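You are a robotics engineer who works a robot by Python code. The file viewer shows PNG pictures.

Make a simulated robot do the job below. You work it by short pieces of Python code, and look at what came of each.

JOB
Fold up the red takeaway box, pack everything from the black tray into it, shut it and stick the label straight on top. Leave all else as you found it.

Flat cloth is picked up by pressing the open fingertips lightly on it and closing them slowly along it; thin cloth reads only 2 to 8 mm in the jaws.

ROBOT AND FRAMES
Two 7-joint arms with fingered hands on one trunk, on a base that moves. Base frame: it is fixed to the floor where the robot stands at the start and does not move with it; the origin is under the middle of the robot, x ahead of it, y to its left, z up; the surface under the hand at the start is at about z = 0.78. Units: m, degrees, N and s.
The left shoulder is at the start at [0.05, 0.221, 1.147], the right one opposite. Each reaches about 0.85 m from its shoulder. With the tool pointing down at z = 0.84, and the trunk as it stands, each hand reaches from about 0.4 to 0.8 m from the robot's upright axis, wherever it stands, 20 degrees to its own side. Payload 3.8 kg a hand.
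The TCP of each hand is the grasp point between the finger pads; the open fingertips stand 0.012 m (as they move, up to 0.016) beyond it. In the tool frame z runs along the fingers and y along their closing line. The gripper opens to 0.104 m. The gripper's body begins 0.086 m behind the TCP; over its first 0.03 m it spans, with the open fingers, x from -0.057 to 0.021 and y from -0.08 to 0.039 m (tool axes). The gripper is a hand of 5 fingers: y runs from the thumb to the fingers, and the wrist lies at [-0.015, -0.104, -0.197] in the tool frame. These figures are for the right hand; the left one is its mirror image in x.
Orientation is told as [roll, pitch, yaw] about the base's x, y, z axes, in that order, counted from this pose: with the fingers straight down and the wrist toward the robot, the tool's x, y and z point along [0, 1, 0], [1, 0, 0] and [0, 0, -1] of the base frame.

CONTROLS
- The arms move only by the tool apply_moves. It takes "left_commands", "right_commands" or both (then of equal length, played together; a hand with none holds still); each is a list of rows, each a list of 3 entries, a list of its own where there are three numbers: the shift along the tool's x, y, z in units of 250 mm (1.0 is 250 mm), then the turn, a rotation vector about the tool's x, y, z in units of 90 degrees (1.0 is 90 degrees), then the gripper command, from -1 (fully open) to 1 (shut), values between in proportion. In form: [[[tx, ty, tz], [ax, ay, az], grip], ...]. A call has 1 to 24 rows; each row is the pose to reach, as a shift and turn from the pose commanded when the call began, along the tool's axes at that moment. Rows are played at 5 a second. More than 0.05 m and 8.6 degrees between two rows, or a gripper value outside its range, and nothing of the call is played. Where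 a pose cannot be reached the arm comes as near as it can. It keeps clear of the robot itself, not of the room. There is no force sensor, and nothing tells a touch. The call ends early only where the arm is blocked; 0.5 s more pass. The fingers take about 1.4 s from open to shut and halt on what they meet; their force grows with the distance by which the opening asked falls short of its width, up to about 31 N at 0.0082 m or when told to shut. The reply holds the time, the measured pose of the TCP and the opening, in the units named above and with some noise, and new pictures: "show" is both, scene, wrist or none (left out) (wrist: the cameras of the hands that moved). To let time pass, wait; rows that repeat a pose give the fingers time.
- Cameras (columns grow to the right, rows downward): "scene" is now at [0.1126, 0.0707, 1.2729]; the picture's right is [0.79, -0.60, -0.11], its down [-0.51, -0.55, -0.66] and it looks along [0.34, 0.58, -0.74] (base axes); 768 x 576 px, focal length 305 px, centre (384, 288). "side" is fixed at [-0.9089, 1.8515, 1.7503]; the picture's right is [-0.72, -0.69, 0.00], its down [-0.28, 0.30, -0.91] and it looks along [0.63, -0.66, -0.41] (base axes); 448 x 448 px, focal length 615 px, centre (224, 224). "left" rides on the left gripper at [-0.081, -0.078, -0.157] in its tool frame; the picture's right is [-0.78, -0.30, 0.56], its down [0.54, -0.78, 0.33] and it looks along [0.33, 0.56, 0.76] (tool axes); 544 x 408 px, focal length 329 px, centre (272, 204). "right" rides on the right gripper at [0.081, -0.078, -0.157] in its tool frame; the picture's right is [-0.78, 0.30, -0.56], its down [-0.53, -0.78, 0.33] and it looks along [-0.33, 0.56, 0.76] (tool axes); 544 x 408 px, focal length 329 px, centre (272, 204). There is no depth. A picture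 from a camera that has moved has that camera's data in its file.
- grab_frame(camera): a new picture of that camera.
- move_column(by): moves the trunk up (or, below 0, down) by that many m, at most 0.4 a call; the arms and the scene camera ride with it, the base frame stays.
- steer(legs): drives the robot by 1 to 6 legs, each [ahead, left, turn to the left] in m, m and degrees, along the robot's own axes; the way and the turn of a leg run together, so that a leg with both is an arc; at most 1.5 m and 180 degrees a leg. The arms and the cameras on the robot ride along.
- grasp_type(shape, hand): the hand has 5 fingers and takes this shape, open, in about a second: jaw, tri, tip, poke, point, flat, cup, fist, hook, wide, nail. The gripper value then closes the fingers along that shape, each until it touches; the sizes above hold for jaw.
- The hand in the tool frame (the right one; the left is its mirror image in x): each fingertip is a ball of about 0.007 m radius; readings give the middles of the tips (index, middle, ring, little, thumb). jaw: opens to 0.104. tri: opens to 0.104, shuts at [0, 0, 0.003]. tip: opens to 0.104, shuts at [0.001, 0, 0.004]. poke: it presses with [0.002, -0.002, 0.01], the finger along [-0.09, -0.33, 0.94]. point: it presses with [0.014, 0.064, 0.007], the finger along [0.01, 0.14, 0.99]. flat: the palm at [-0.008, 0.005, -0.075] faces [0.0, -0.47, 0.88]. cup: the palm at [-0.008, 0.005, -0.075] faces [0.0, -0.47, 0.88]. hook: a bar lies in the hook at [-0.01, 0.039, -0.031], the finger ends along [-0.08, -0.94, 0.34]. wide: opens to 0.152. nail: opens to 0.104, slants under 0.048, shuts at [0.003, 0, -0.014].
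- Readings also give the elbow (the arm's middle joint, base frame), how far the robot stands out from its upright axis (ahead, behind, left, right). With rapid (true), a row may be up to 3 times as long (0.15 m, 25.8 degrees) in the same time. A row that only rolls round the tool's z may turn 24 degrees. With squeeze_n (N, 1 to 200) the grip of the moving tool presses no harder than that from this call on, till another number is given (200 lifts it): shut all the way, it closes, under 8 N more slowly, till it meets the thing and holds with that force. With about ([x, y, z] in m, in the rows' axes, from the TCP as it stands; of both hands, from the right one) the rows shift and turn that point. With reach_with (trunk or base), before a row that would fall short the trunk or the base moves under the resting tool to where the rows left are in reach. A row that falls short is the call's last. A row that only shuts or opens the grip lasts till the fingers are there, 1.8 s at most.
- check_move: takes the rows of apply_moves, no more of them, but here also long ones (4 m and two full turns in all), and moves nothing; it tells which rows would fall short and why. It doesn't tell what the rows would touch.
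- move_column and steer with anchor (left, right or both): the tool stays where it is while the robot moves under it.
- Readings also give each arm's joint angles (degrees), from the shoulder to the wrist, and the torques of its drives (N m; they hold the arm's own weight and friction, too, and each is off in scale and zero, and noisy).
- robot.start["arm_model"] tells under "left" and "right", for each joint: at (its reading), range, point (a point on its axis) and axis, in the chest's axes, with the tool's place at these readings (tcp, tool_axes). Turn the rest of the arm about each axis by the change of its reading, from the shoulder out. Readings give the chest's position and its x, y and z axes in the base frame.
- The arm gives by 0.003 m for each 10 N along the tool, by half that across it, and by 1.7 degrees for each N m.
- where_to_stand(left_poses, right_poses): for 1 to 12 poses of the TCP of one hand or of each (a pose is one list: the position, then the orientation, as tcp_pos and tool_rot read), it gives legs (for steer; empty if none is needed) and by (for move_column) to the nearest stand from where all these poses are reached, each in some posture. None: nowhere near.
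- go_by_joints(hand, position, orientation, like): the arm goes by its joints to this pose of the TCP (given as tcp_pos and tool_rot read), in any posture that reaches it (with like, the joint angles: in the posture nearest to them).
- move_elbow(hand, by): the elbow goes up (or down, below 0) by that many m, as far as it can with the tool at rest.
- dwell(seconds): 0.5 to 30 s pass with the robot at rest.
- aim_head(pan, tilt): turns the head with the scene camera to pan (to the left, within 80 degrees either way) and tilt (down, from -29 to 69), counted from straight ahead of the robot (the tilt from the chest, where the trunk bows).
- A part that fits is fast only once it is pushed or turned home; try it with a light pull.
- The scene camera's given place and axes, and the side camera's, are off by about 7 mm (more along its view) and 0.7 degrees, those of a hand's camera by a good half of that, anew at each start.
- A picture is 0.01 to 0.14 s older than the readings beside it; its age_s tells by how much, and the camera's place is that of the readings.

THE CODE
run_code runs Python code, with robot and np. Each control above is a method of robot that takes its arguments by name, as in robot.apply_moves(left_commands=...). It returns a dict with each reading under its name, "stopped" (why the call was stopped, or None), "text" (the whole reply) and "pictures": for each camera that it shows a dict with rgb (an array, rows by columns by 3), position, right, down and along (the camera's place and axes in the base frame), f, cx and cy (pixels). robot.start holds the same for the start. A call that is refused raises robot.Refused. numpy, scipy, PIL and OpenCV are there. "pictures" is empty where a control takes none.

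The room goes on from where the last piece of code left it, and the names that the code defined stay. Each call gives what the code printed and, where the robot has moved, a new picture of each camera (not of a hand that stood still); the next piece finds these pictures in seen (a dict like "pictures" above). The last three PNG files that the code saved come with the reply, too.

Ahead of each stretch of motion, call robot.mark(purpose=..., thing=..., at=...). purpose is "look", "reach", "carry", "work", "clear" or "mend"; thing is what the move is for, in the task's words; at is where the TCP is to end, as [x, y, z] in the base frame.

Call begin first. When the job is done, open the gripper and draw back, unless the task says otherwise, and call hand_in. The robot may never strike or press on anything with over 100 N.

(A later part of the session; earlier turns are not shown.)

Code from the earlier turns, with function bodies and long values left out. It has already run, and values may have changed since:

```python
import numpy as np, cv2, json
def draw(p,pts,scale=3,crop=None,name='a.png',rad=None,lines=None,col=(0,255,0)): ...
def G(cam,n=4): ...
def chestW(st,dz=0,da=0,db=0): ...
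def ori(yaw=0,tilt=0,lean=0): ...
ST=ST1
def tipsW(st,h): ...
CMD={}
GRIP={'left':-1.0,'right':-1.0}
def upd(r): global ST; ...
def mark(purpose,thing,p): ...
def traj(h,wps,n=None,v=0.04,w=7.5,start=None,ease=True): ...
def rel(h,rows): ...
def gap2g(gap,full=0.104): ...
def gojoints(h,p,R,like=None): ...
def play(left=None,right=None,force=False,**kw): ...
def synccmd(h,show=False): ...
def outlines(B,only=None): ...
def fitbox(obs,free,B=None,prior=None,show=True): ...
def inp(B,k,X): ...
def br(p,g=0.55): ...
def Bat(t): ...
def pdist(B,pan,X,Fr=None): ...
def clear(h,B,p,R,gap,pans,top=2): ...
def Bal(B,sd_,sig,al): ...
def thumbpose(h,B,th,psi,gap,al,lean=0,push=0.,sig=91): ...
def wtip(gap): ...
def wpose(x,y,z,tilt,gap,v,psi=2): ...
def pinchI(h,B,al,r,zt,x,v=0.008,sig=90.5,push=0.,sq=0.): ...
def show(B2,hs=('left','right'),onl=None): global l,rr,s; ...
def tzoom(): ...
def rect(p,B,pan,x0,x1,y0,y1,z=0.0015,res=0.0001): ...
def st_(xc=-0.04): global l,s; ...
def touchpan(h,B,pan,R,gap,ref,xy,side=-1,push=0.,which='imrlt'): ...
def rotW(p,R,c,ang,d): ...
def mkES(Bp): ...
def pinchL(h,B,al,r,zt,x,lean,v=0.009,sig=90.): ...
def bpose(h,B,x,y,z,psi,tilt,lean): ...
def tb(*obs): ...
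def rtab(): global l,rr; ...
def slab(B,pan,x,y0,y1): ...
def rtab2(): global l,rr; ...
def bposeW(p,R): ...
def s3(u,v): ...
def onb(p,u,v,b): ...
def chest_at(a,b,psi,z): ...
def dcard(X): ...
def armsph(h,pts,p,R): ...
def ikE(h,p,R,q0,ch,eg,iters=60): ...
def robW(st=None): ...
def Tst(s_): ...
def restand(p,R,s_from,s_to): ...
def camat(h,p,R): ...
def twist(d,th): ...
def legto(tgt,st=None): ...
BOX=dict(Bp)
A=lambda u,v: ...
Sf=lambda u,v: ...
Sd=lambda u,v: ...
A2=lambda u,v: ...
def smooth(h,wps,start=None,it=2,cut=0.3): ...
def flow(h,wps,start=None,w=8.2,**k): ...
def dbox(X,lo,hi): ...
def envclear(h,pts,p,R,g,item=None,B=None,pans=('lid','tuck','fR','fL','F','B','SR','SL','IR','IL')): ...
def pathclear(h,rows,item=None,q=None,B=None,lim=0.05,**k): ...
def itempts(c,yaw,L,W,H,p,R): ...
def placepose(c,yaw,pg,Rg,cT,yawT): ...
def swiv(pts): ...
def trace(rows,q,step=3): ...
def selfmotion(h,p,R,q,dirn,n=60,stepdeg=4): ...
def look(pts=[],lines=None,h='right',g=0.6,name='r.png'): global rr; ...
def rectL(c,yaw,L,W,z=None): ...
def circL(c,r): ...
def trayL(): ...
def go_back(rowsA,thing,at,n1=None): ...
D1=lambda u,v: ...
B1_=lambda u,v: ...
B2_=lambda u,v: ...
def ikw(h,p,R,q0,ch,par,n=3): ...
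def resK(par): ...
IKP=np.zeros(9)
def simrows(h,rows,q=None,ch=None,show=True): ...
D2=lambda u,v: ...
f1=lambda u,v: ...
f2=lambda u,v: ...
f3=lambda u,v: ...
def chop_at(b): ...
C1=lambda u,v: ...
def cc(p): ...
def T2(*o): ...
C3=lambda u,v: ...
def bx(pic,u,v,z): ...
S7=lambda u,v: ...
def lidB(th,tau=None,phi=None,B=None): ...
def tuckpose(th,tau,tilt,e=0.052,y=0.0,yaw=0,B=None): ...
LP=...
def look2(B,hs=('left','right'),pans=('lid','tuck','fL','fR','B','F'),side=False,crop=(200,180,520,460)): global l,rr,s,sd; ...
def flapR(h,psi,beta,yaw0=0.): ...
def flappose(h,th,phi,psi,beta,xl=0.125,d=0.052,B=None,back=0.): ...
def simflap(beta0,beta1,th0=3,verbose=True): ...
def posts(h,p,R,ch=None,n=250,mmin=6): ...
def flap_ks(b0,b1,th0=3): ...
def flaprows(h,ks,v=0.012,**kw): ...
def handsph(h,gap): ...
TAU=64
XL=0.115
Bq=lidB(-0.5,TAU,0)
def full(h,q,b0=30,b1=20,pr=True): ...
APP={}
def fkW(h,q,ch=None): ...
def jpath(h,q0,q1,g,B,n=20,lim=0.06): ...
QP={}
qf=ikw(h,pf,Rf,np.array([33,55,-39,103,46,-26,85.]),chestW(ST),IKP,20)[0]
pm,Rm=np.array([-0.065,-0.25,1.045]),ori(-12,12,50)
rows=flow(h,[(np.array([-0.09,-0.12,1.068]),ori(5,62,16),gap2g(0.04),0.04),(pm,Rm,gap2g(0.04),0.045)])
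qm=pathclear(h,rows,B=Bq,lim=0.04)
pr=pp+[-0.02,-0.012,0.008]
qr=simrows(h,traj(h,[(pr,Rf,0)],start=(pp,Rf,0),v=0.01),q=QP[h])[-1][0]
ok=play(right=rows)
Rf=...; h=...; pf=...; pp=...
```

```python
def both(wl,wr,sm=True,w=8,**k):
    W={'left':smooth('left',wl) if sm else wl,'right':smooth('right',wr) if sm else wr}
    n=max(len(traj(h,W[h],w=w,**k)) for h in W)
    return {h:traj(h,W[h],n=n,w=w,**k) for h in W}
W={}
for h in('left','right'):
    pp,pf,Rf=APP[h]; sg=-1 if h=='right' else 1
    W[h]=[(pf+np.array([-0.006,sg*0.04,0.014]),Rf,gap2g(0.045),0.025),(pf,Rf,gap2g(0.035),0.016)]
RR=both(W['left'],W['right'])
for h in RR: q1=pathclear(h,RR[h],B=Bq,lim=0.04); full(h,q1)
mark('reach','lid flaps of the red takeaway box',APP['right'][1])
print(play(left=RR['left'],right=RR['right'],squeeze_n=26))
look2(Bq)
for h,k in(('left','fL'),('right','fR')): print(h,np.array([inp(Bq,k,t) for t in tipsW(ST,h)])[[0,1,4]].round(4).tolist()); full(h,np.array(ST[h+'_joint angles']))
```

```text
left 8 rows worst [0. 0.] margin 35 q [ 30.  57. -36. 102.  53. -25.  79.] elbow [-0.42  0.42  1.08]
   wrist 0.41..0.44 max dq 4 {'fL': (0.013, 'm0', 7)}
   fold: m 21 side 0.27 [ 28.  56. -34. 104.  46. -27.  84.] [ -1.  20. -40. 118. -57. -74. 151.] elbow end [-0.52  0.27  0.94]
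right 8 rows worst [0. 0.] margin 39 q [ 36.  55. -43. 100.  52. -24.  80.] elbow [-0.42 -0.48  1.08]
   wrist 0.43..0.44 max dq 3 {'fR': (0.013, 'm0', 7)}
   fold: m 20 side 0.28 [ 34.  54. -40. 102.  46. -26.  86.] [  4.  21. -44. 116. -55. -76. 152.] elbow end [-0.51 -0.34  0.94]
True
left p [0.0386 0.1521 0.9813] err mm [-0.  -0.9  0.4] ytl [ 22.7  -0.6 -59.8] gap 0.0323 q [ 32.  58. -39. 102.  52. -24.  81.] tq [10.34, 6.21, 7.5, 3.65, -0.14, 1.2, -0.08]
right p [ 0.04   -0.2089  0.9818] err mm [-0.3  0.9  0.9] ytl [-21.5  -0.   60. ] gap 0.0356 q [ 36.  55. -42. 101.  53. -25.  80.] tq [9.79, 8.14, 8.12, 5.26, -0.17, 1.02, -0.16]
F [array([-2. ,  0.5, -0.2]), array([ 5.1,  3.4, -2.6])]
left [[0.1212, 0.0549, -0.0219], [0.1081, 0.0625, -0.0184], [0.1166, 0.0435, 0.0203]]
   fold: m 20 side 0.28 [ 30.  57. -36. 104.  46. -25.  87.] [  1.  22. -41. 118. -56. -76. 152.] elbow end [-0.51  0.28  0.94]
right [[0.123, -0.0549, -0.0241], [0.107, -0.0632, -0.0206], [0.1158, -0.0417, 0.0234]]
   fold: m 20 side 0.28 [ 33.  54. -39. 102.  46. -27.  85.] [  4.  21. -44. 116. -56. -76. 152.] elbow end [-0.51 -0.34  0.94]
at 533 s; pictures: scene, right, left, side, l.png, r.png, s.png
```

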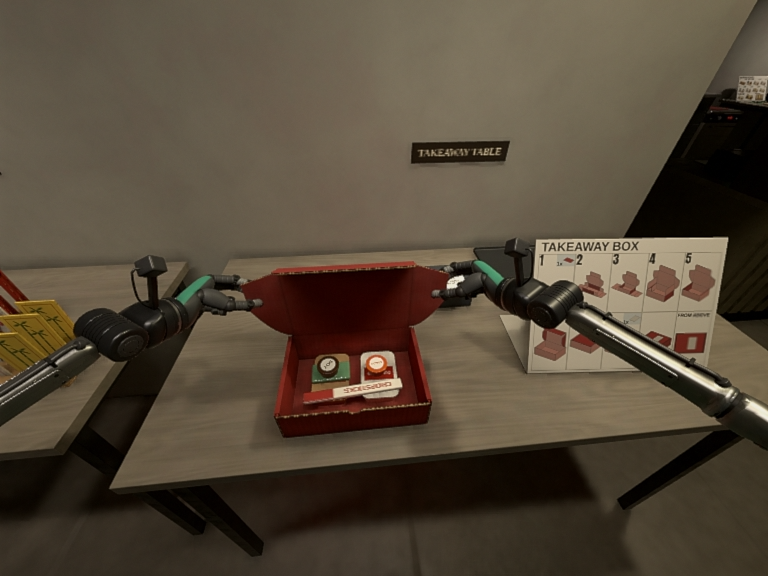

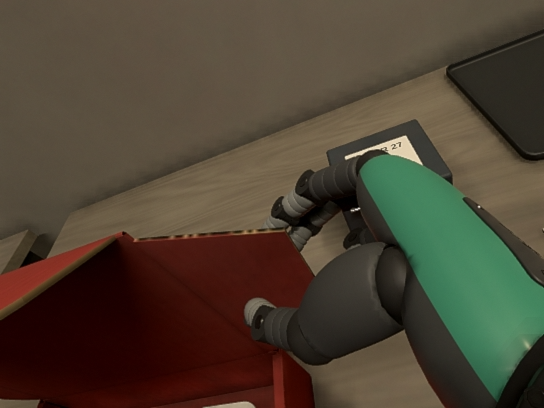

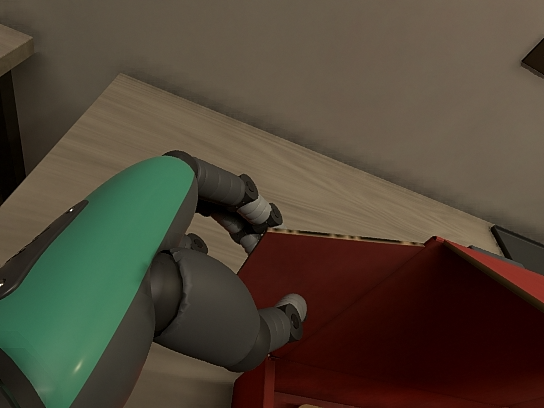

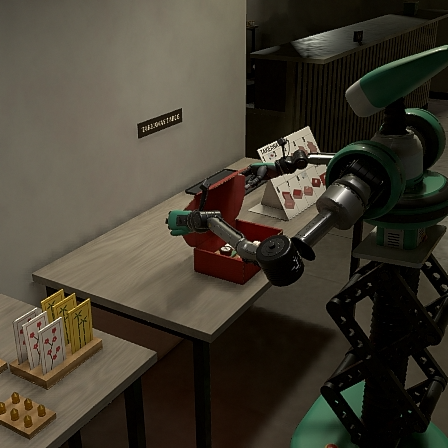

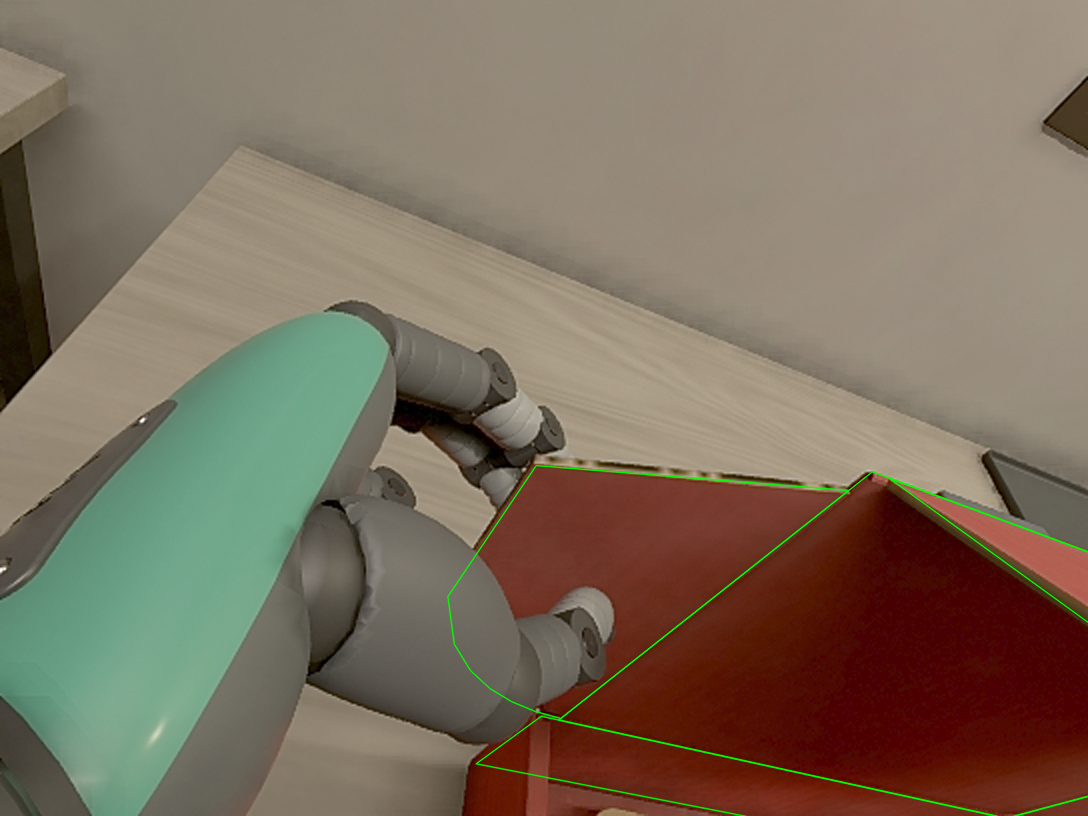

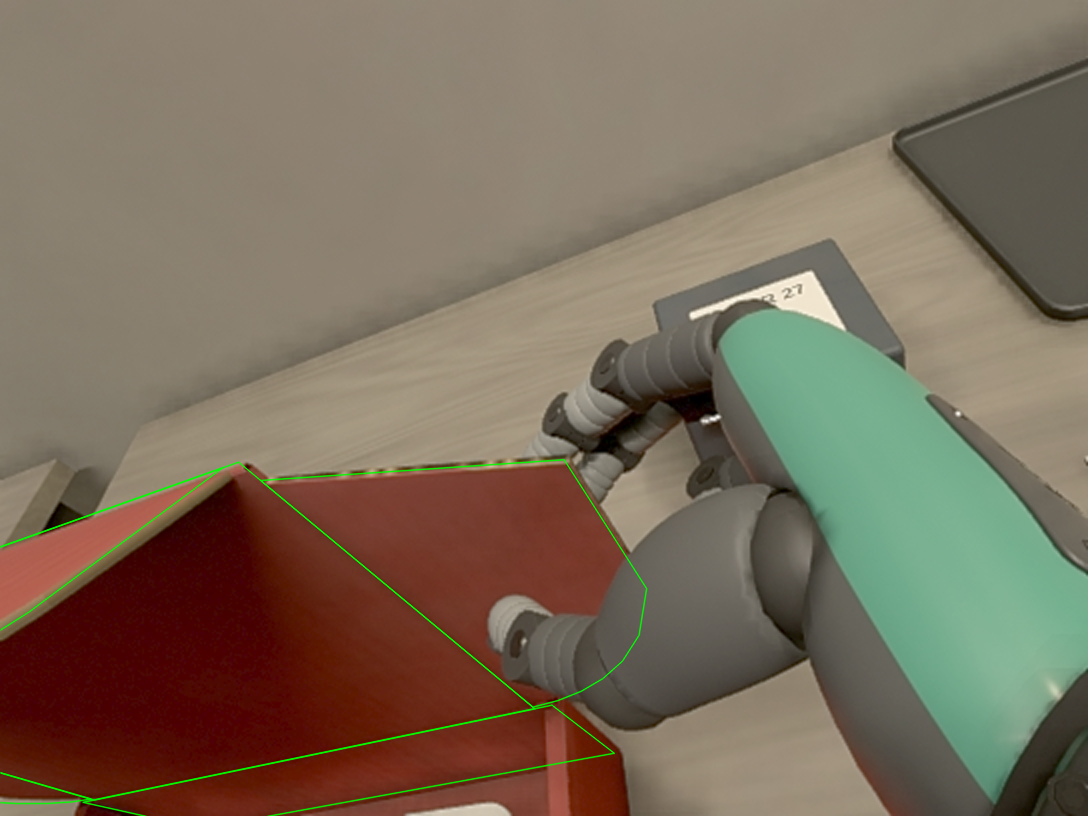

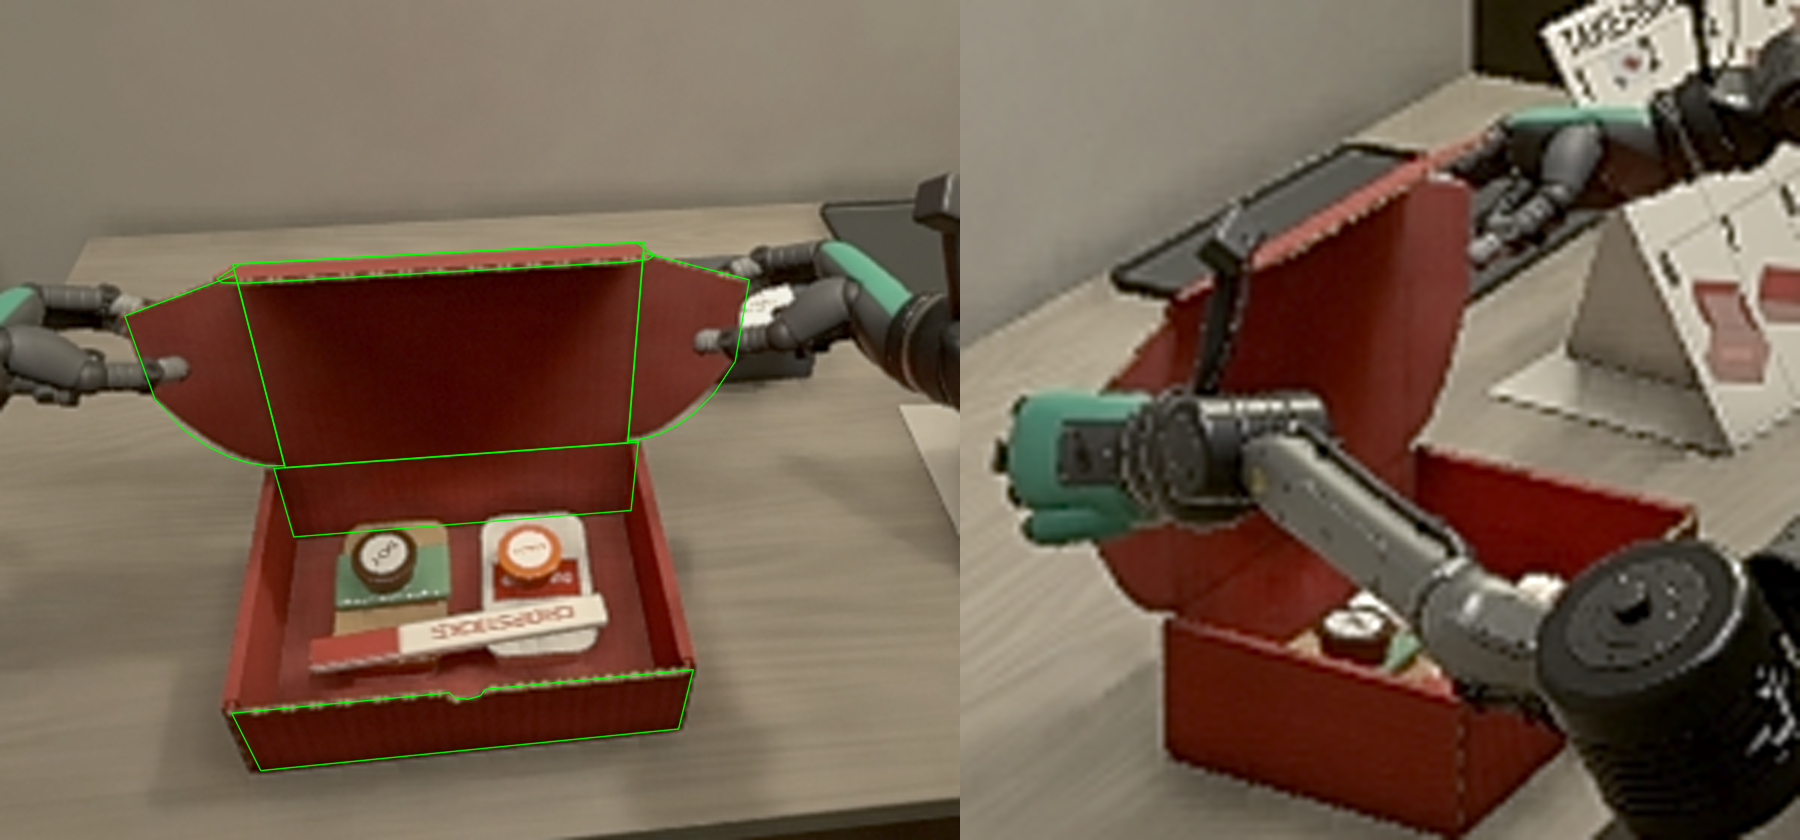

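```python
ks=[(0.5,8,51,30),(2,25,33,30),(4,47,17,30)]
RR={}
for h in('left','right'):
    P,R=CMD[h]; RR[h]=[(P,R,1.0)]+traj(h,[flappose(h,*k,xl=XL)+(1,0.008) for k in ks],start=(P,R,1),w=5,n=12)
    simrows(h,RR[h])
mark('work','lid flaps of the red takeaway box',flappose('right',4,96,15,30,xl=XL)[0])
print(len(RR['left']),len(RR['right']),play(left=RR['left'],right=RR['right'],squeeze_n=26))
Bq=lidB(4,TAU,47); look2(Bq)
for h,k in(('left','fL'),('right','fR')): print(h,np.array([inp(Bq,k,t) for t in tipsW(ST,h)])[[0,1,4]].round(4).tolist())
```

```text
left 13 rows worst [0. 0.] margin 24 q [ 13.  21. -30. 120. -32. -79. 128.] elbow [-0.45  0.28  0.95]
right 13 rows worst [0. 0.] margin 25 q [ 16.  20. -33. 118. -33. -79. 128.] elbow [-0.45 -0.34  0.95]
13 13 True
left p [-0.0104  0.136   0.9781] err mm [-0.7  1.4  0.1] ytl [ 73.    0.  -60.2] gap 0.0001 q [ 13.  22. -30. 120. -32. -79. 128.] tq [9.04, 0.07, 2.46, 6.62, -0.92, 0.64, -0.04]
right p [-0.0081 -0.1917  0.981 ] err mm [0.2 0.1 3. ] ytl [-72.2   0.2  60.3] gap 0.0 q [ 16.  20. -33. 118. -32. -79. 128.] tq [7.02, 1.08, 2.74, 6.97, -0.66, 0.41, -0.3]
F [array([ 0.7,  0.1, -1.7]), array([ 0.2, -0.3,  1. ])]
left [[0.1239, 0.0495, -0.0053], [0.1067, 0.0605, -0.0053], [0.1149, 0.0517, 0.0072]]
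right [[0.1235, -0.049, -0.0037], [0.1104, -0.0579, -0.0036], [0.1169, -0.05, 0.0079]]
at 538 s; pictures: scene, right, left, side, l.png, r.png, s.png
```

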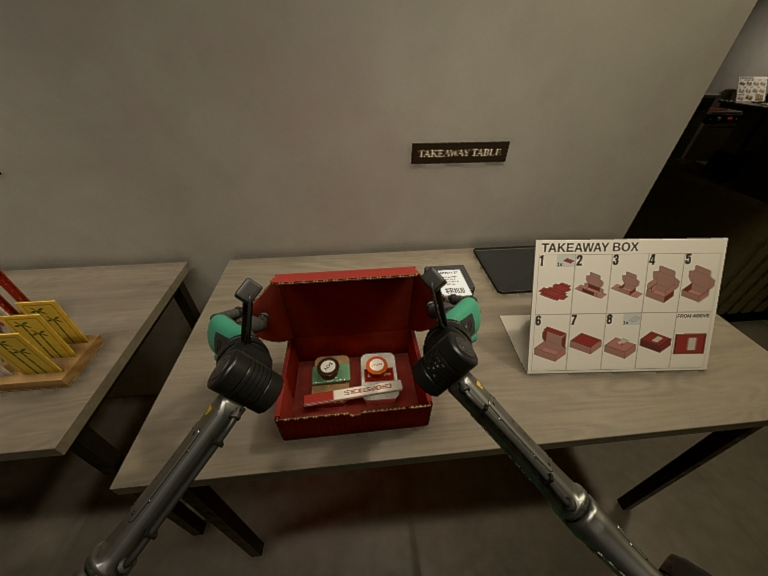

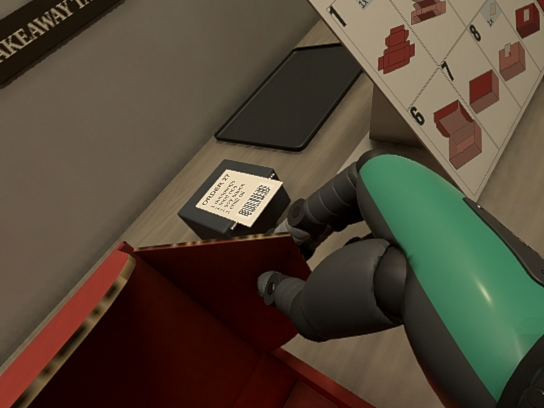

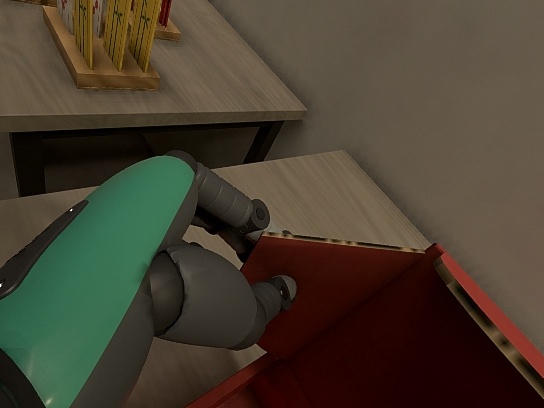

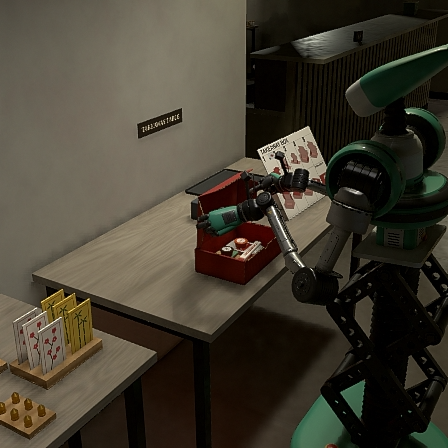

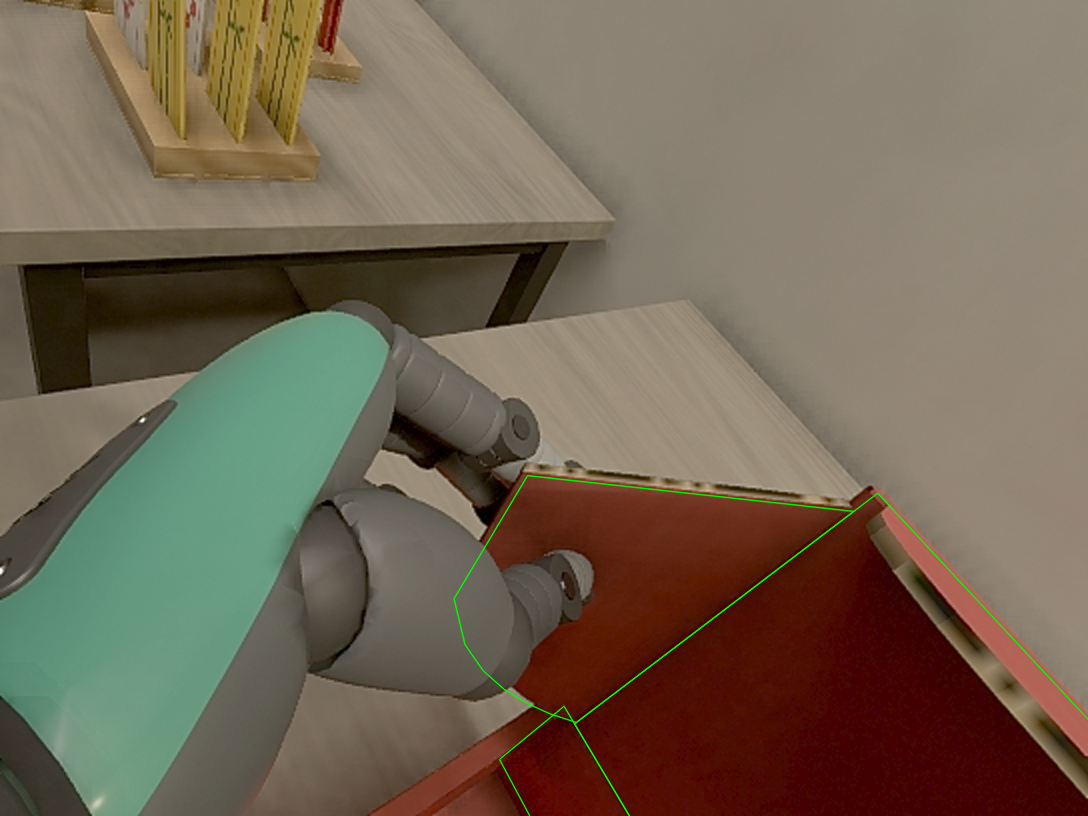

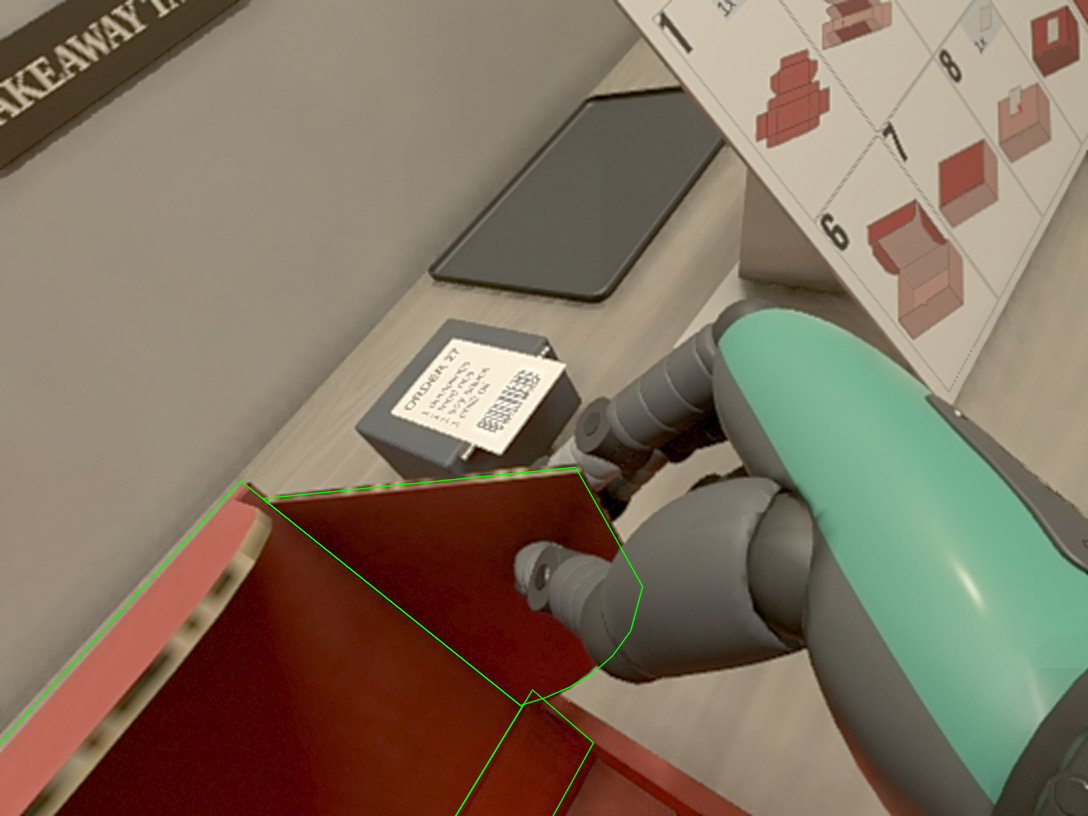

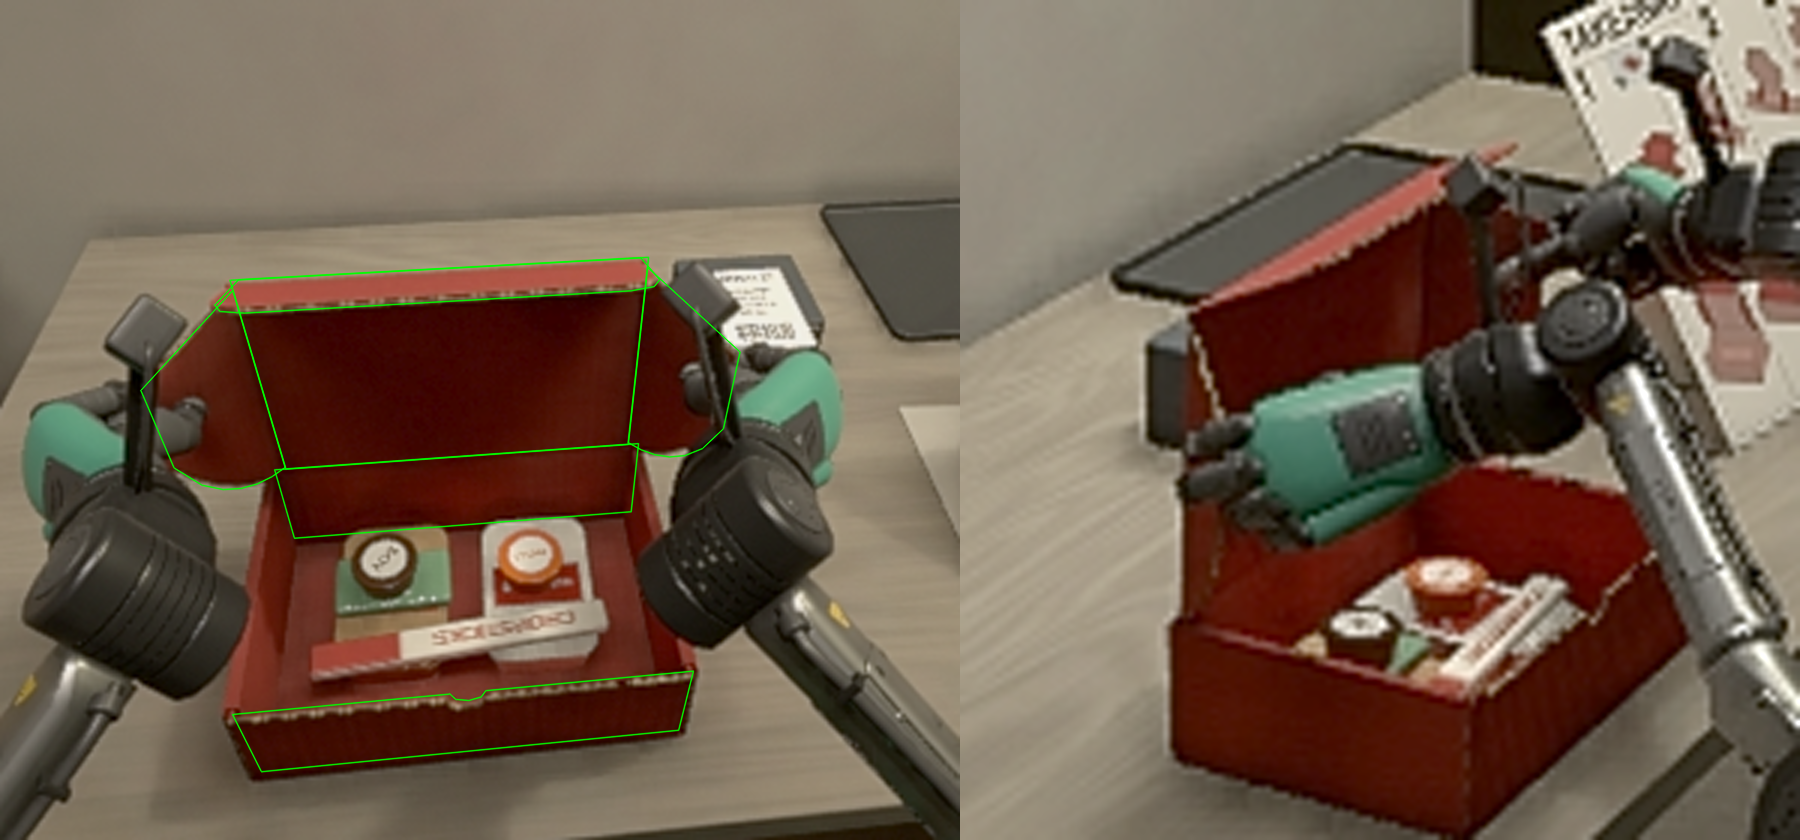

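```python
RL1=G('right',8); draw(br(RL1,0.8),[],8,(170,150,300,250),'r.png')
s=G('scene',6)
draw(br(s,0.6),[],7,(265,370,445,450),'s.png',lines=outlines(Bq,['F']))
c=robot.check_move(**{h+'_commands':rel(h,[flappose(h,4,98,15,30,xl=XL)+(1,),flappose(h,42,98,15,20,xl=XL)+(1,)]) for h in('left','right')}); print(c['text'][:400])
```

```text
every row is in reach
left fingertips at the last pose, as now bent (base frame): [[0.304, 0.587, 0.925], [0.298, 0.592, 0.906], [0.227, 0.582, 0.915], [0.218, 0.582, 0.906], [0.299, 0.578, 0.915]]
right fingertips at the last pose, as now bent (base frame): [[0.357, 0.35, 0.922], [0.355, 0.345, 0.907], [0.289, 0.32, 0.916], [0.28, 0.318, 0.906], [0.349, 0.357, 0.914]]
at 538 s; pictures: scene, side, r.png, s.png
```

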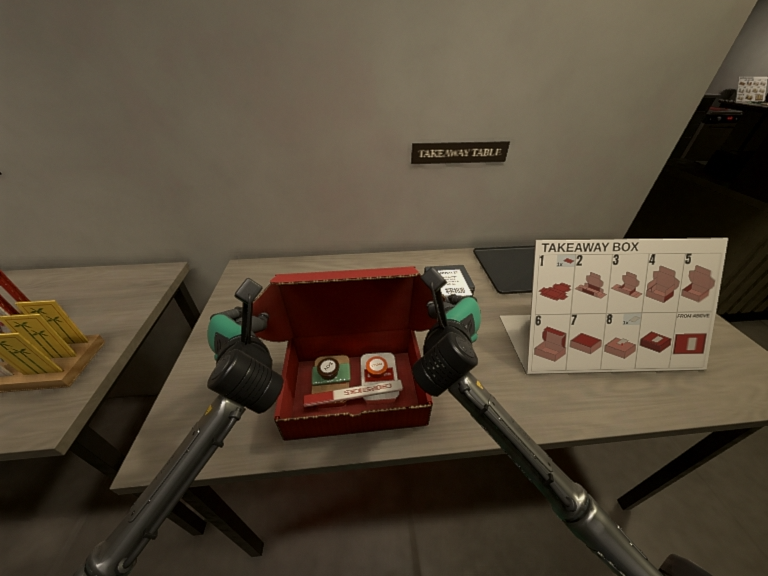

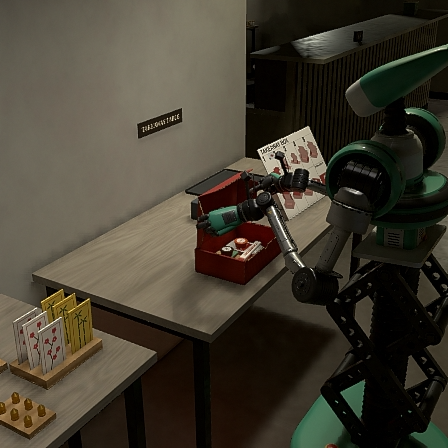

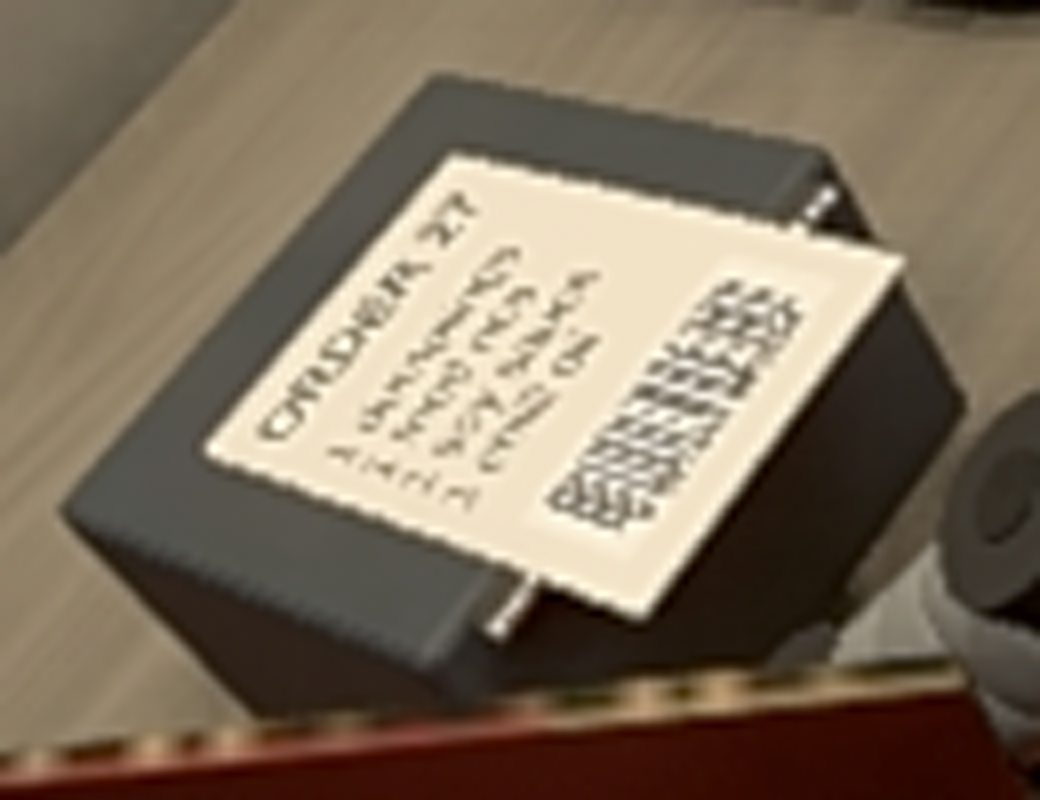

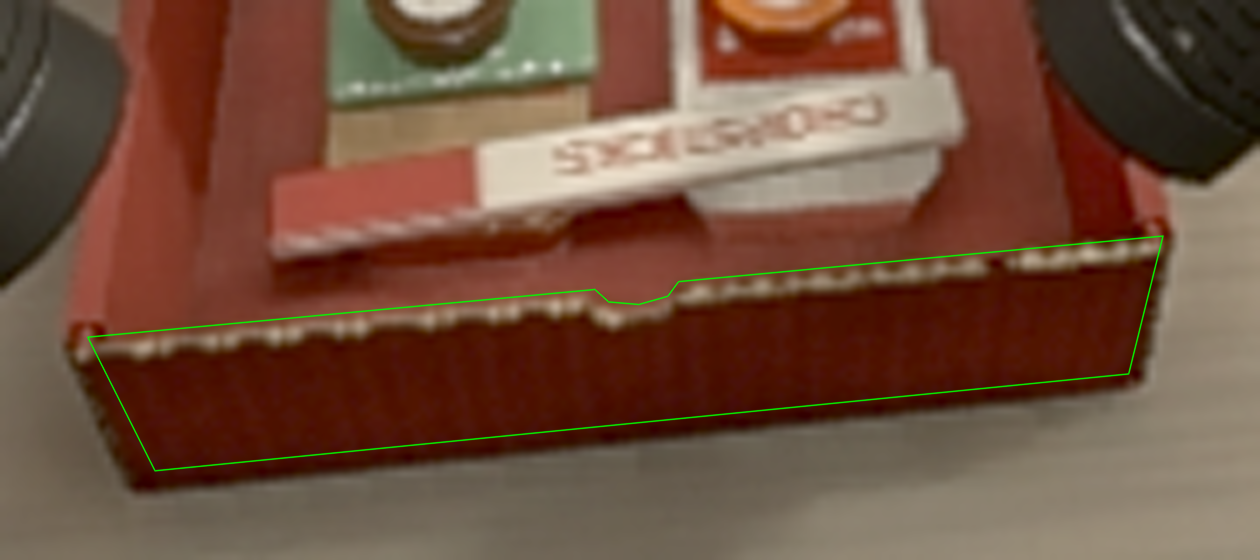

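```python
LP['RL1']=dict(crop=(170,150),sc=8,lab=[(200,449),(448,152),(908,260),(645,617)],top=[(62,510),(432,72),(828,148),(432,668)],bot=[None,(968,402)])
BOX=dict(BOX); BOX['a']-=0.004
ks=[(3.5,72,16,30),(5,99,15,30)]
RR={}
for h in('left','right'):
    RR[h]=traj(h,[flappose(h,*k,xl=XL)+(1,0.007) for k in ks],w=5,n=9); simrows(h,RR[h])
print(len(RR['left']),len(RR['right']),play(left=RR['left'],right=RR['right']))
Bq=lidB(5,TAU,96); look2(Bq)
for h,k in(('left','fL'),('right','fR')): print(h,np.array([inp(Bq,k,t) for t in tipsW(ST,h)])[[0,1,4]].round(4).tolist())
```

```text
left 9 rows worst [0. 0.] margin 23 q [ 14.  15. -37. 119. -41. -85. 130.] elbow [-0.45  0.25  0.94]
right 9 rows worst [0. 0.] margin 25 q [ 16.  14. -39. 117. -40. -85. 130.] elbow [-0.45 -0.31  0.94]
9 9 True
left p [-0.028   0.0976  0.9763] err mm [0.7 6.8 0.3] ytl [ 75.8   0.8 -59.9] gap 0.0001 q [ 14.  15. -36. 119. -41. -86. 130.] tq [8.43, -5.06, -2.82, 7.19, 1.01, 2.62, -0.21]
right p [-0.0276 -0.1528  0.9751] err mm [ 0.1 -4.6 -0.9] ytl [-75.8  -0.   59.6] gap 0.0 q [ 16.  14. -39. 117. -40. -86. 130.] tq [8.55, -6.02, -2.02, 9.35, 0.33, 2.69, -0.35]
F [array([-2.4, 12.1,  0.3]), array([ -0.6, -11.7,  -2.2])]
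left [[0.1197, 0.0428, -0.0076], [0.1082, 0.0536, -0.0092], [0.1182, 0.0529, 0.0041]]
right [[0.1235, -0.0434, -0.0043], [0.1077, -0.0553, -0.0059], [0.1187, -0.0527, 0.0074]]
at 540 s; pictures: scene, right, left, side, l.png, r.png, s.png
```

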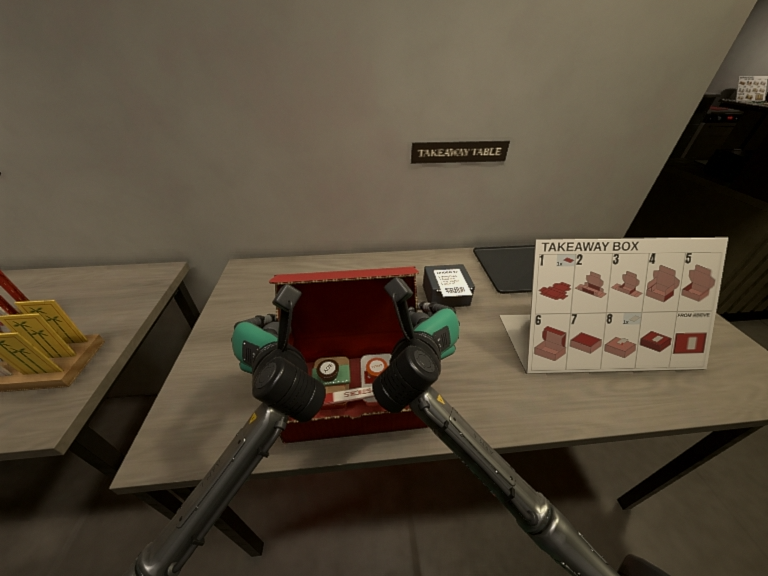

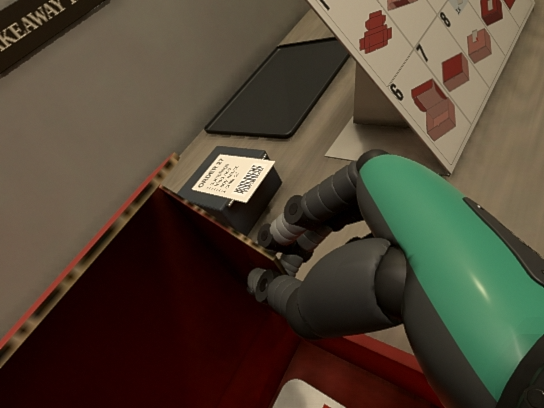

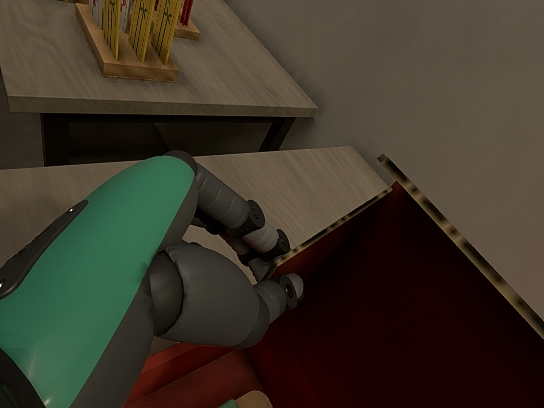

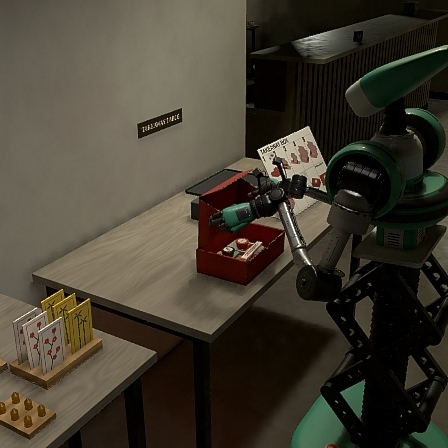

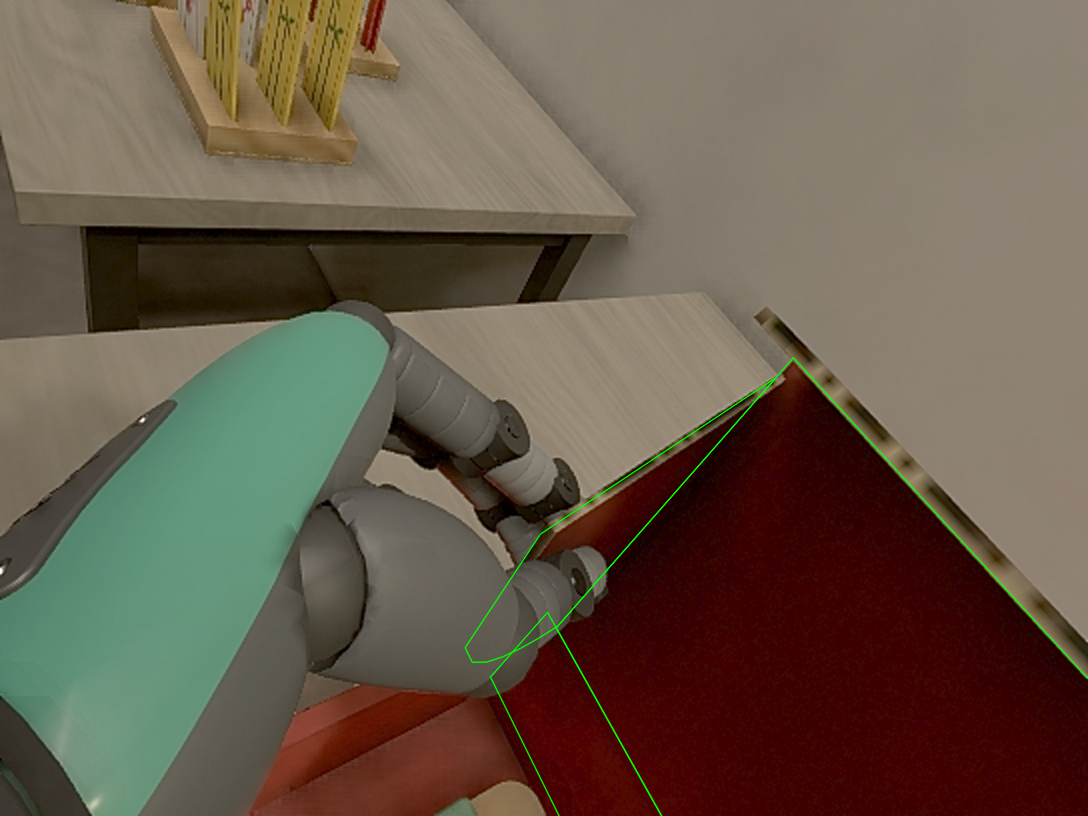

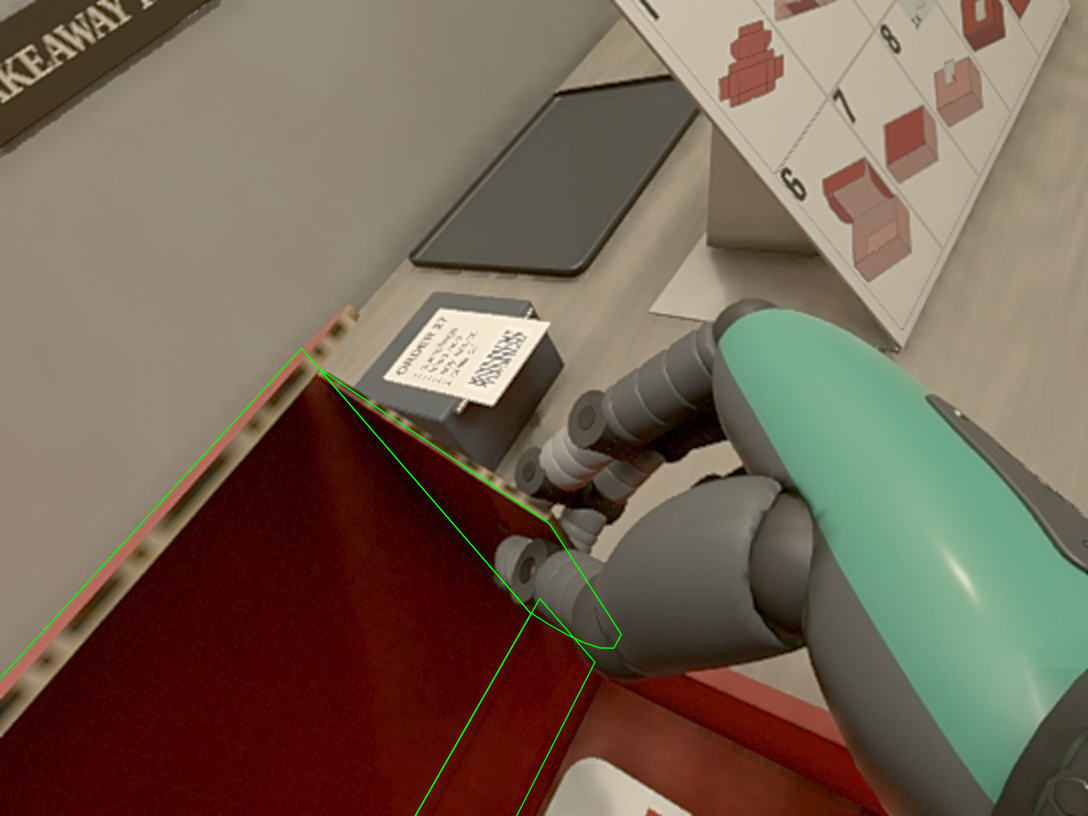

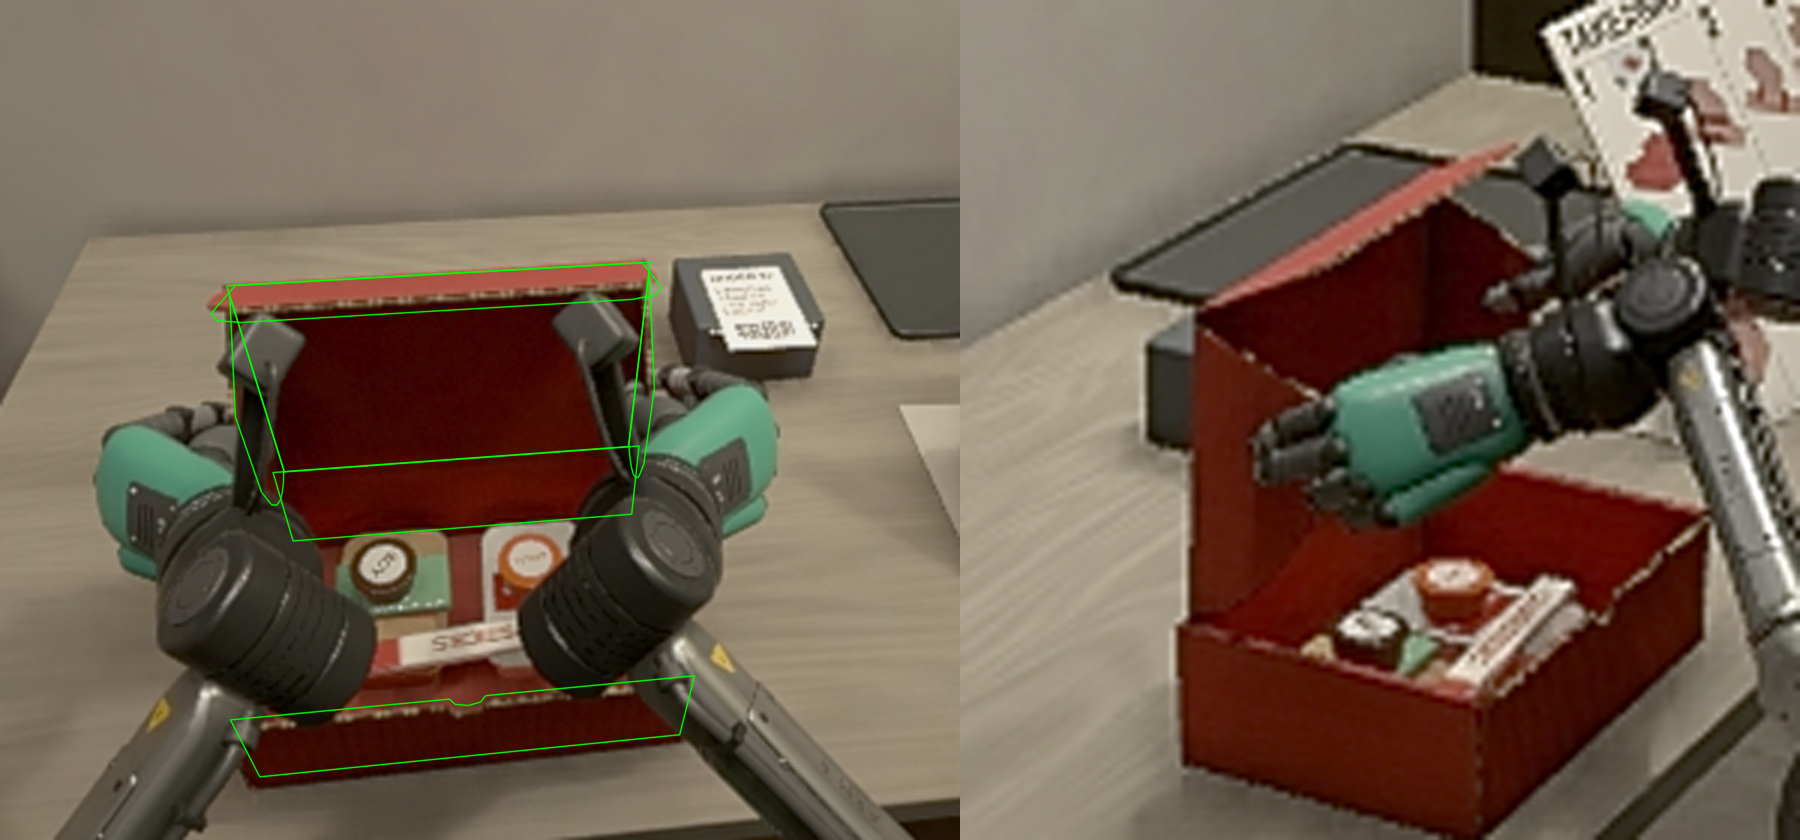

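```python
SL2=G('scene',10); RL2=G('right',8); l=G('left',4)
obs=[(RL2,'fR',.1465,-.073,553/2,522/2),(RL2,'fR',.173,0,159,184),(l,'fL',.1465,.073,276,264),(l,'fL',.173,0,391.5,190),
     (SL2,'F',-.0715,0,200+468/3,180+716/3),(SL2,'base',-.0935,.1395,200+248/3,180+787/3,-0.0015),(SL2,'lid',.181,.127,200+226/3,180+283/3),(SL2,'lid',.181,-.127,200+648/3,180+260/3)]
B3=fitbox(obs,['a','b','yaw','lid','fL','fR'],B=Bq); print('theta',B3['lid']+B3['B']-90)
L=outlines(B3,['lid','fL','fR','B','F','TL','TR'])
draw(br(SL2,0.6),[],6,(260,255,490,455),'s.png',lines=L)
draw(br(RL2,0.5),[],3,(100,130,460,408),'r.png',lines=L); draw(br(l,0.5),[],3,(100,130,460,408),'l.png',lines=L)
for h,k in(('left','fL'),('right','fR')): print(h,np.array([inp(B3,k,t) for t in tipsW(ST,h)])[[0,1,4]].round(4).tolist(), inp(B3,k,CMD[h][0]+CMD[h][1]@[0,0,0.003]).round(4))
```

```text
{'a': -0.0593, 'b': -0.028, 'yaw': -0.5316, 'lid': 1.0479, 'fL': 97.0854, 'fR': 95.6327} res 1.7 
theta 2.963037898811507
left [[0.1179, 0.0432, -0.0082], [0.1061, 0.0536, -0.0098], [0.1161, 0.0534, 0.0034]] [0.1129 0.0522 0.0021]
right [[0.1215, -0.0405, -0.004], [0.1053, -0.0519, -0.0056], [0.1165, -0.0498, 0.0077]] [ 0.1127 -0.0489  0.003 ]
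at 540 s; pictures: s.png, r.png, l.png
```

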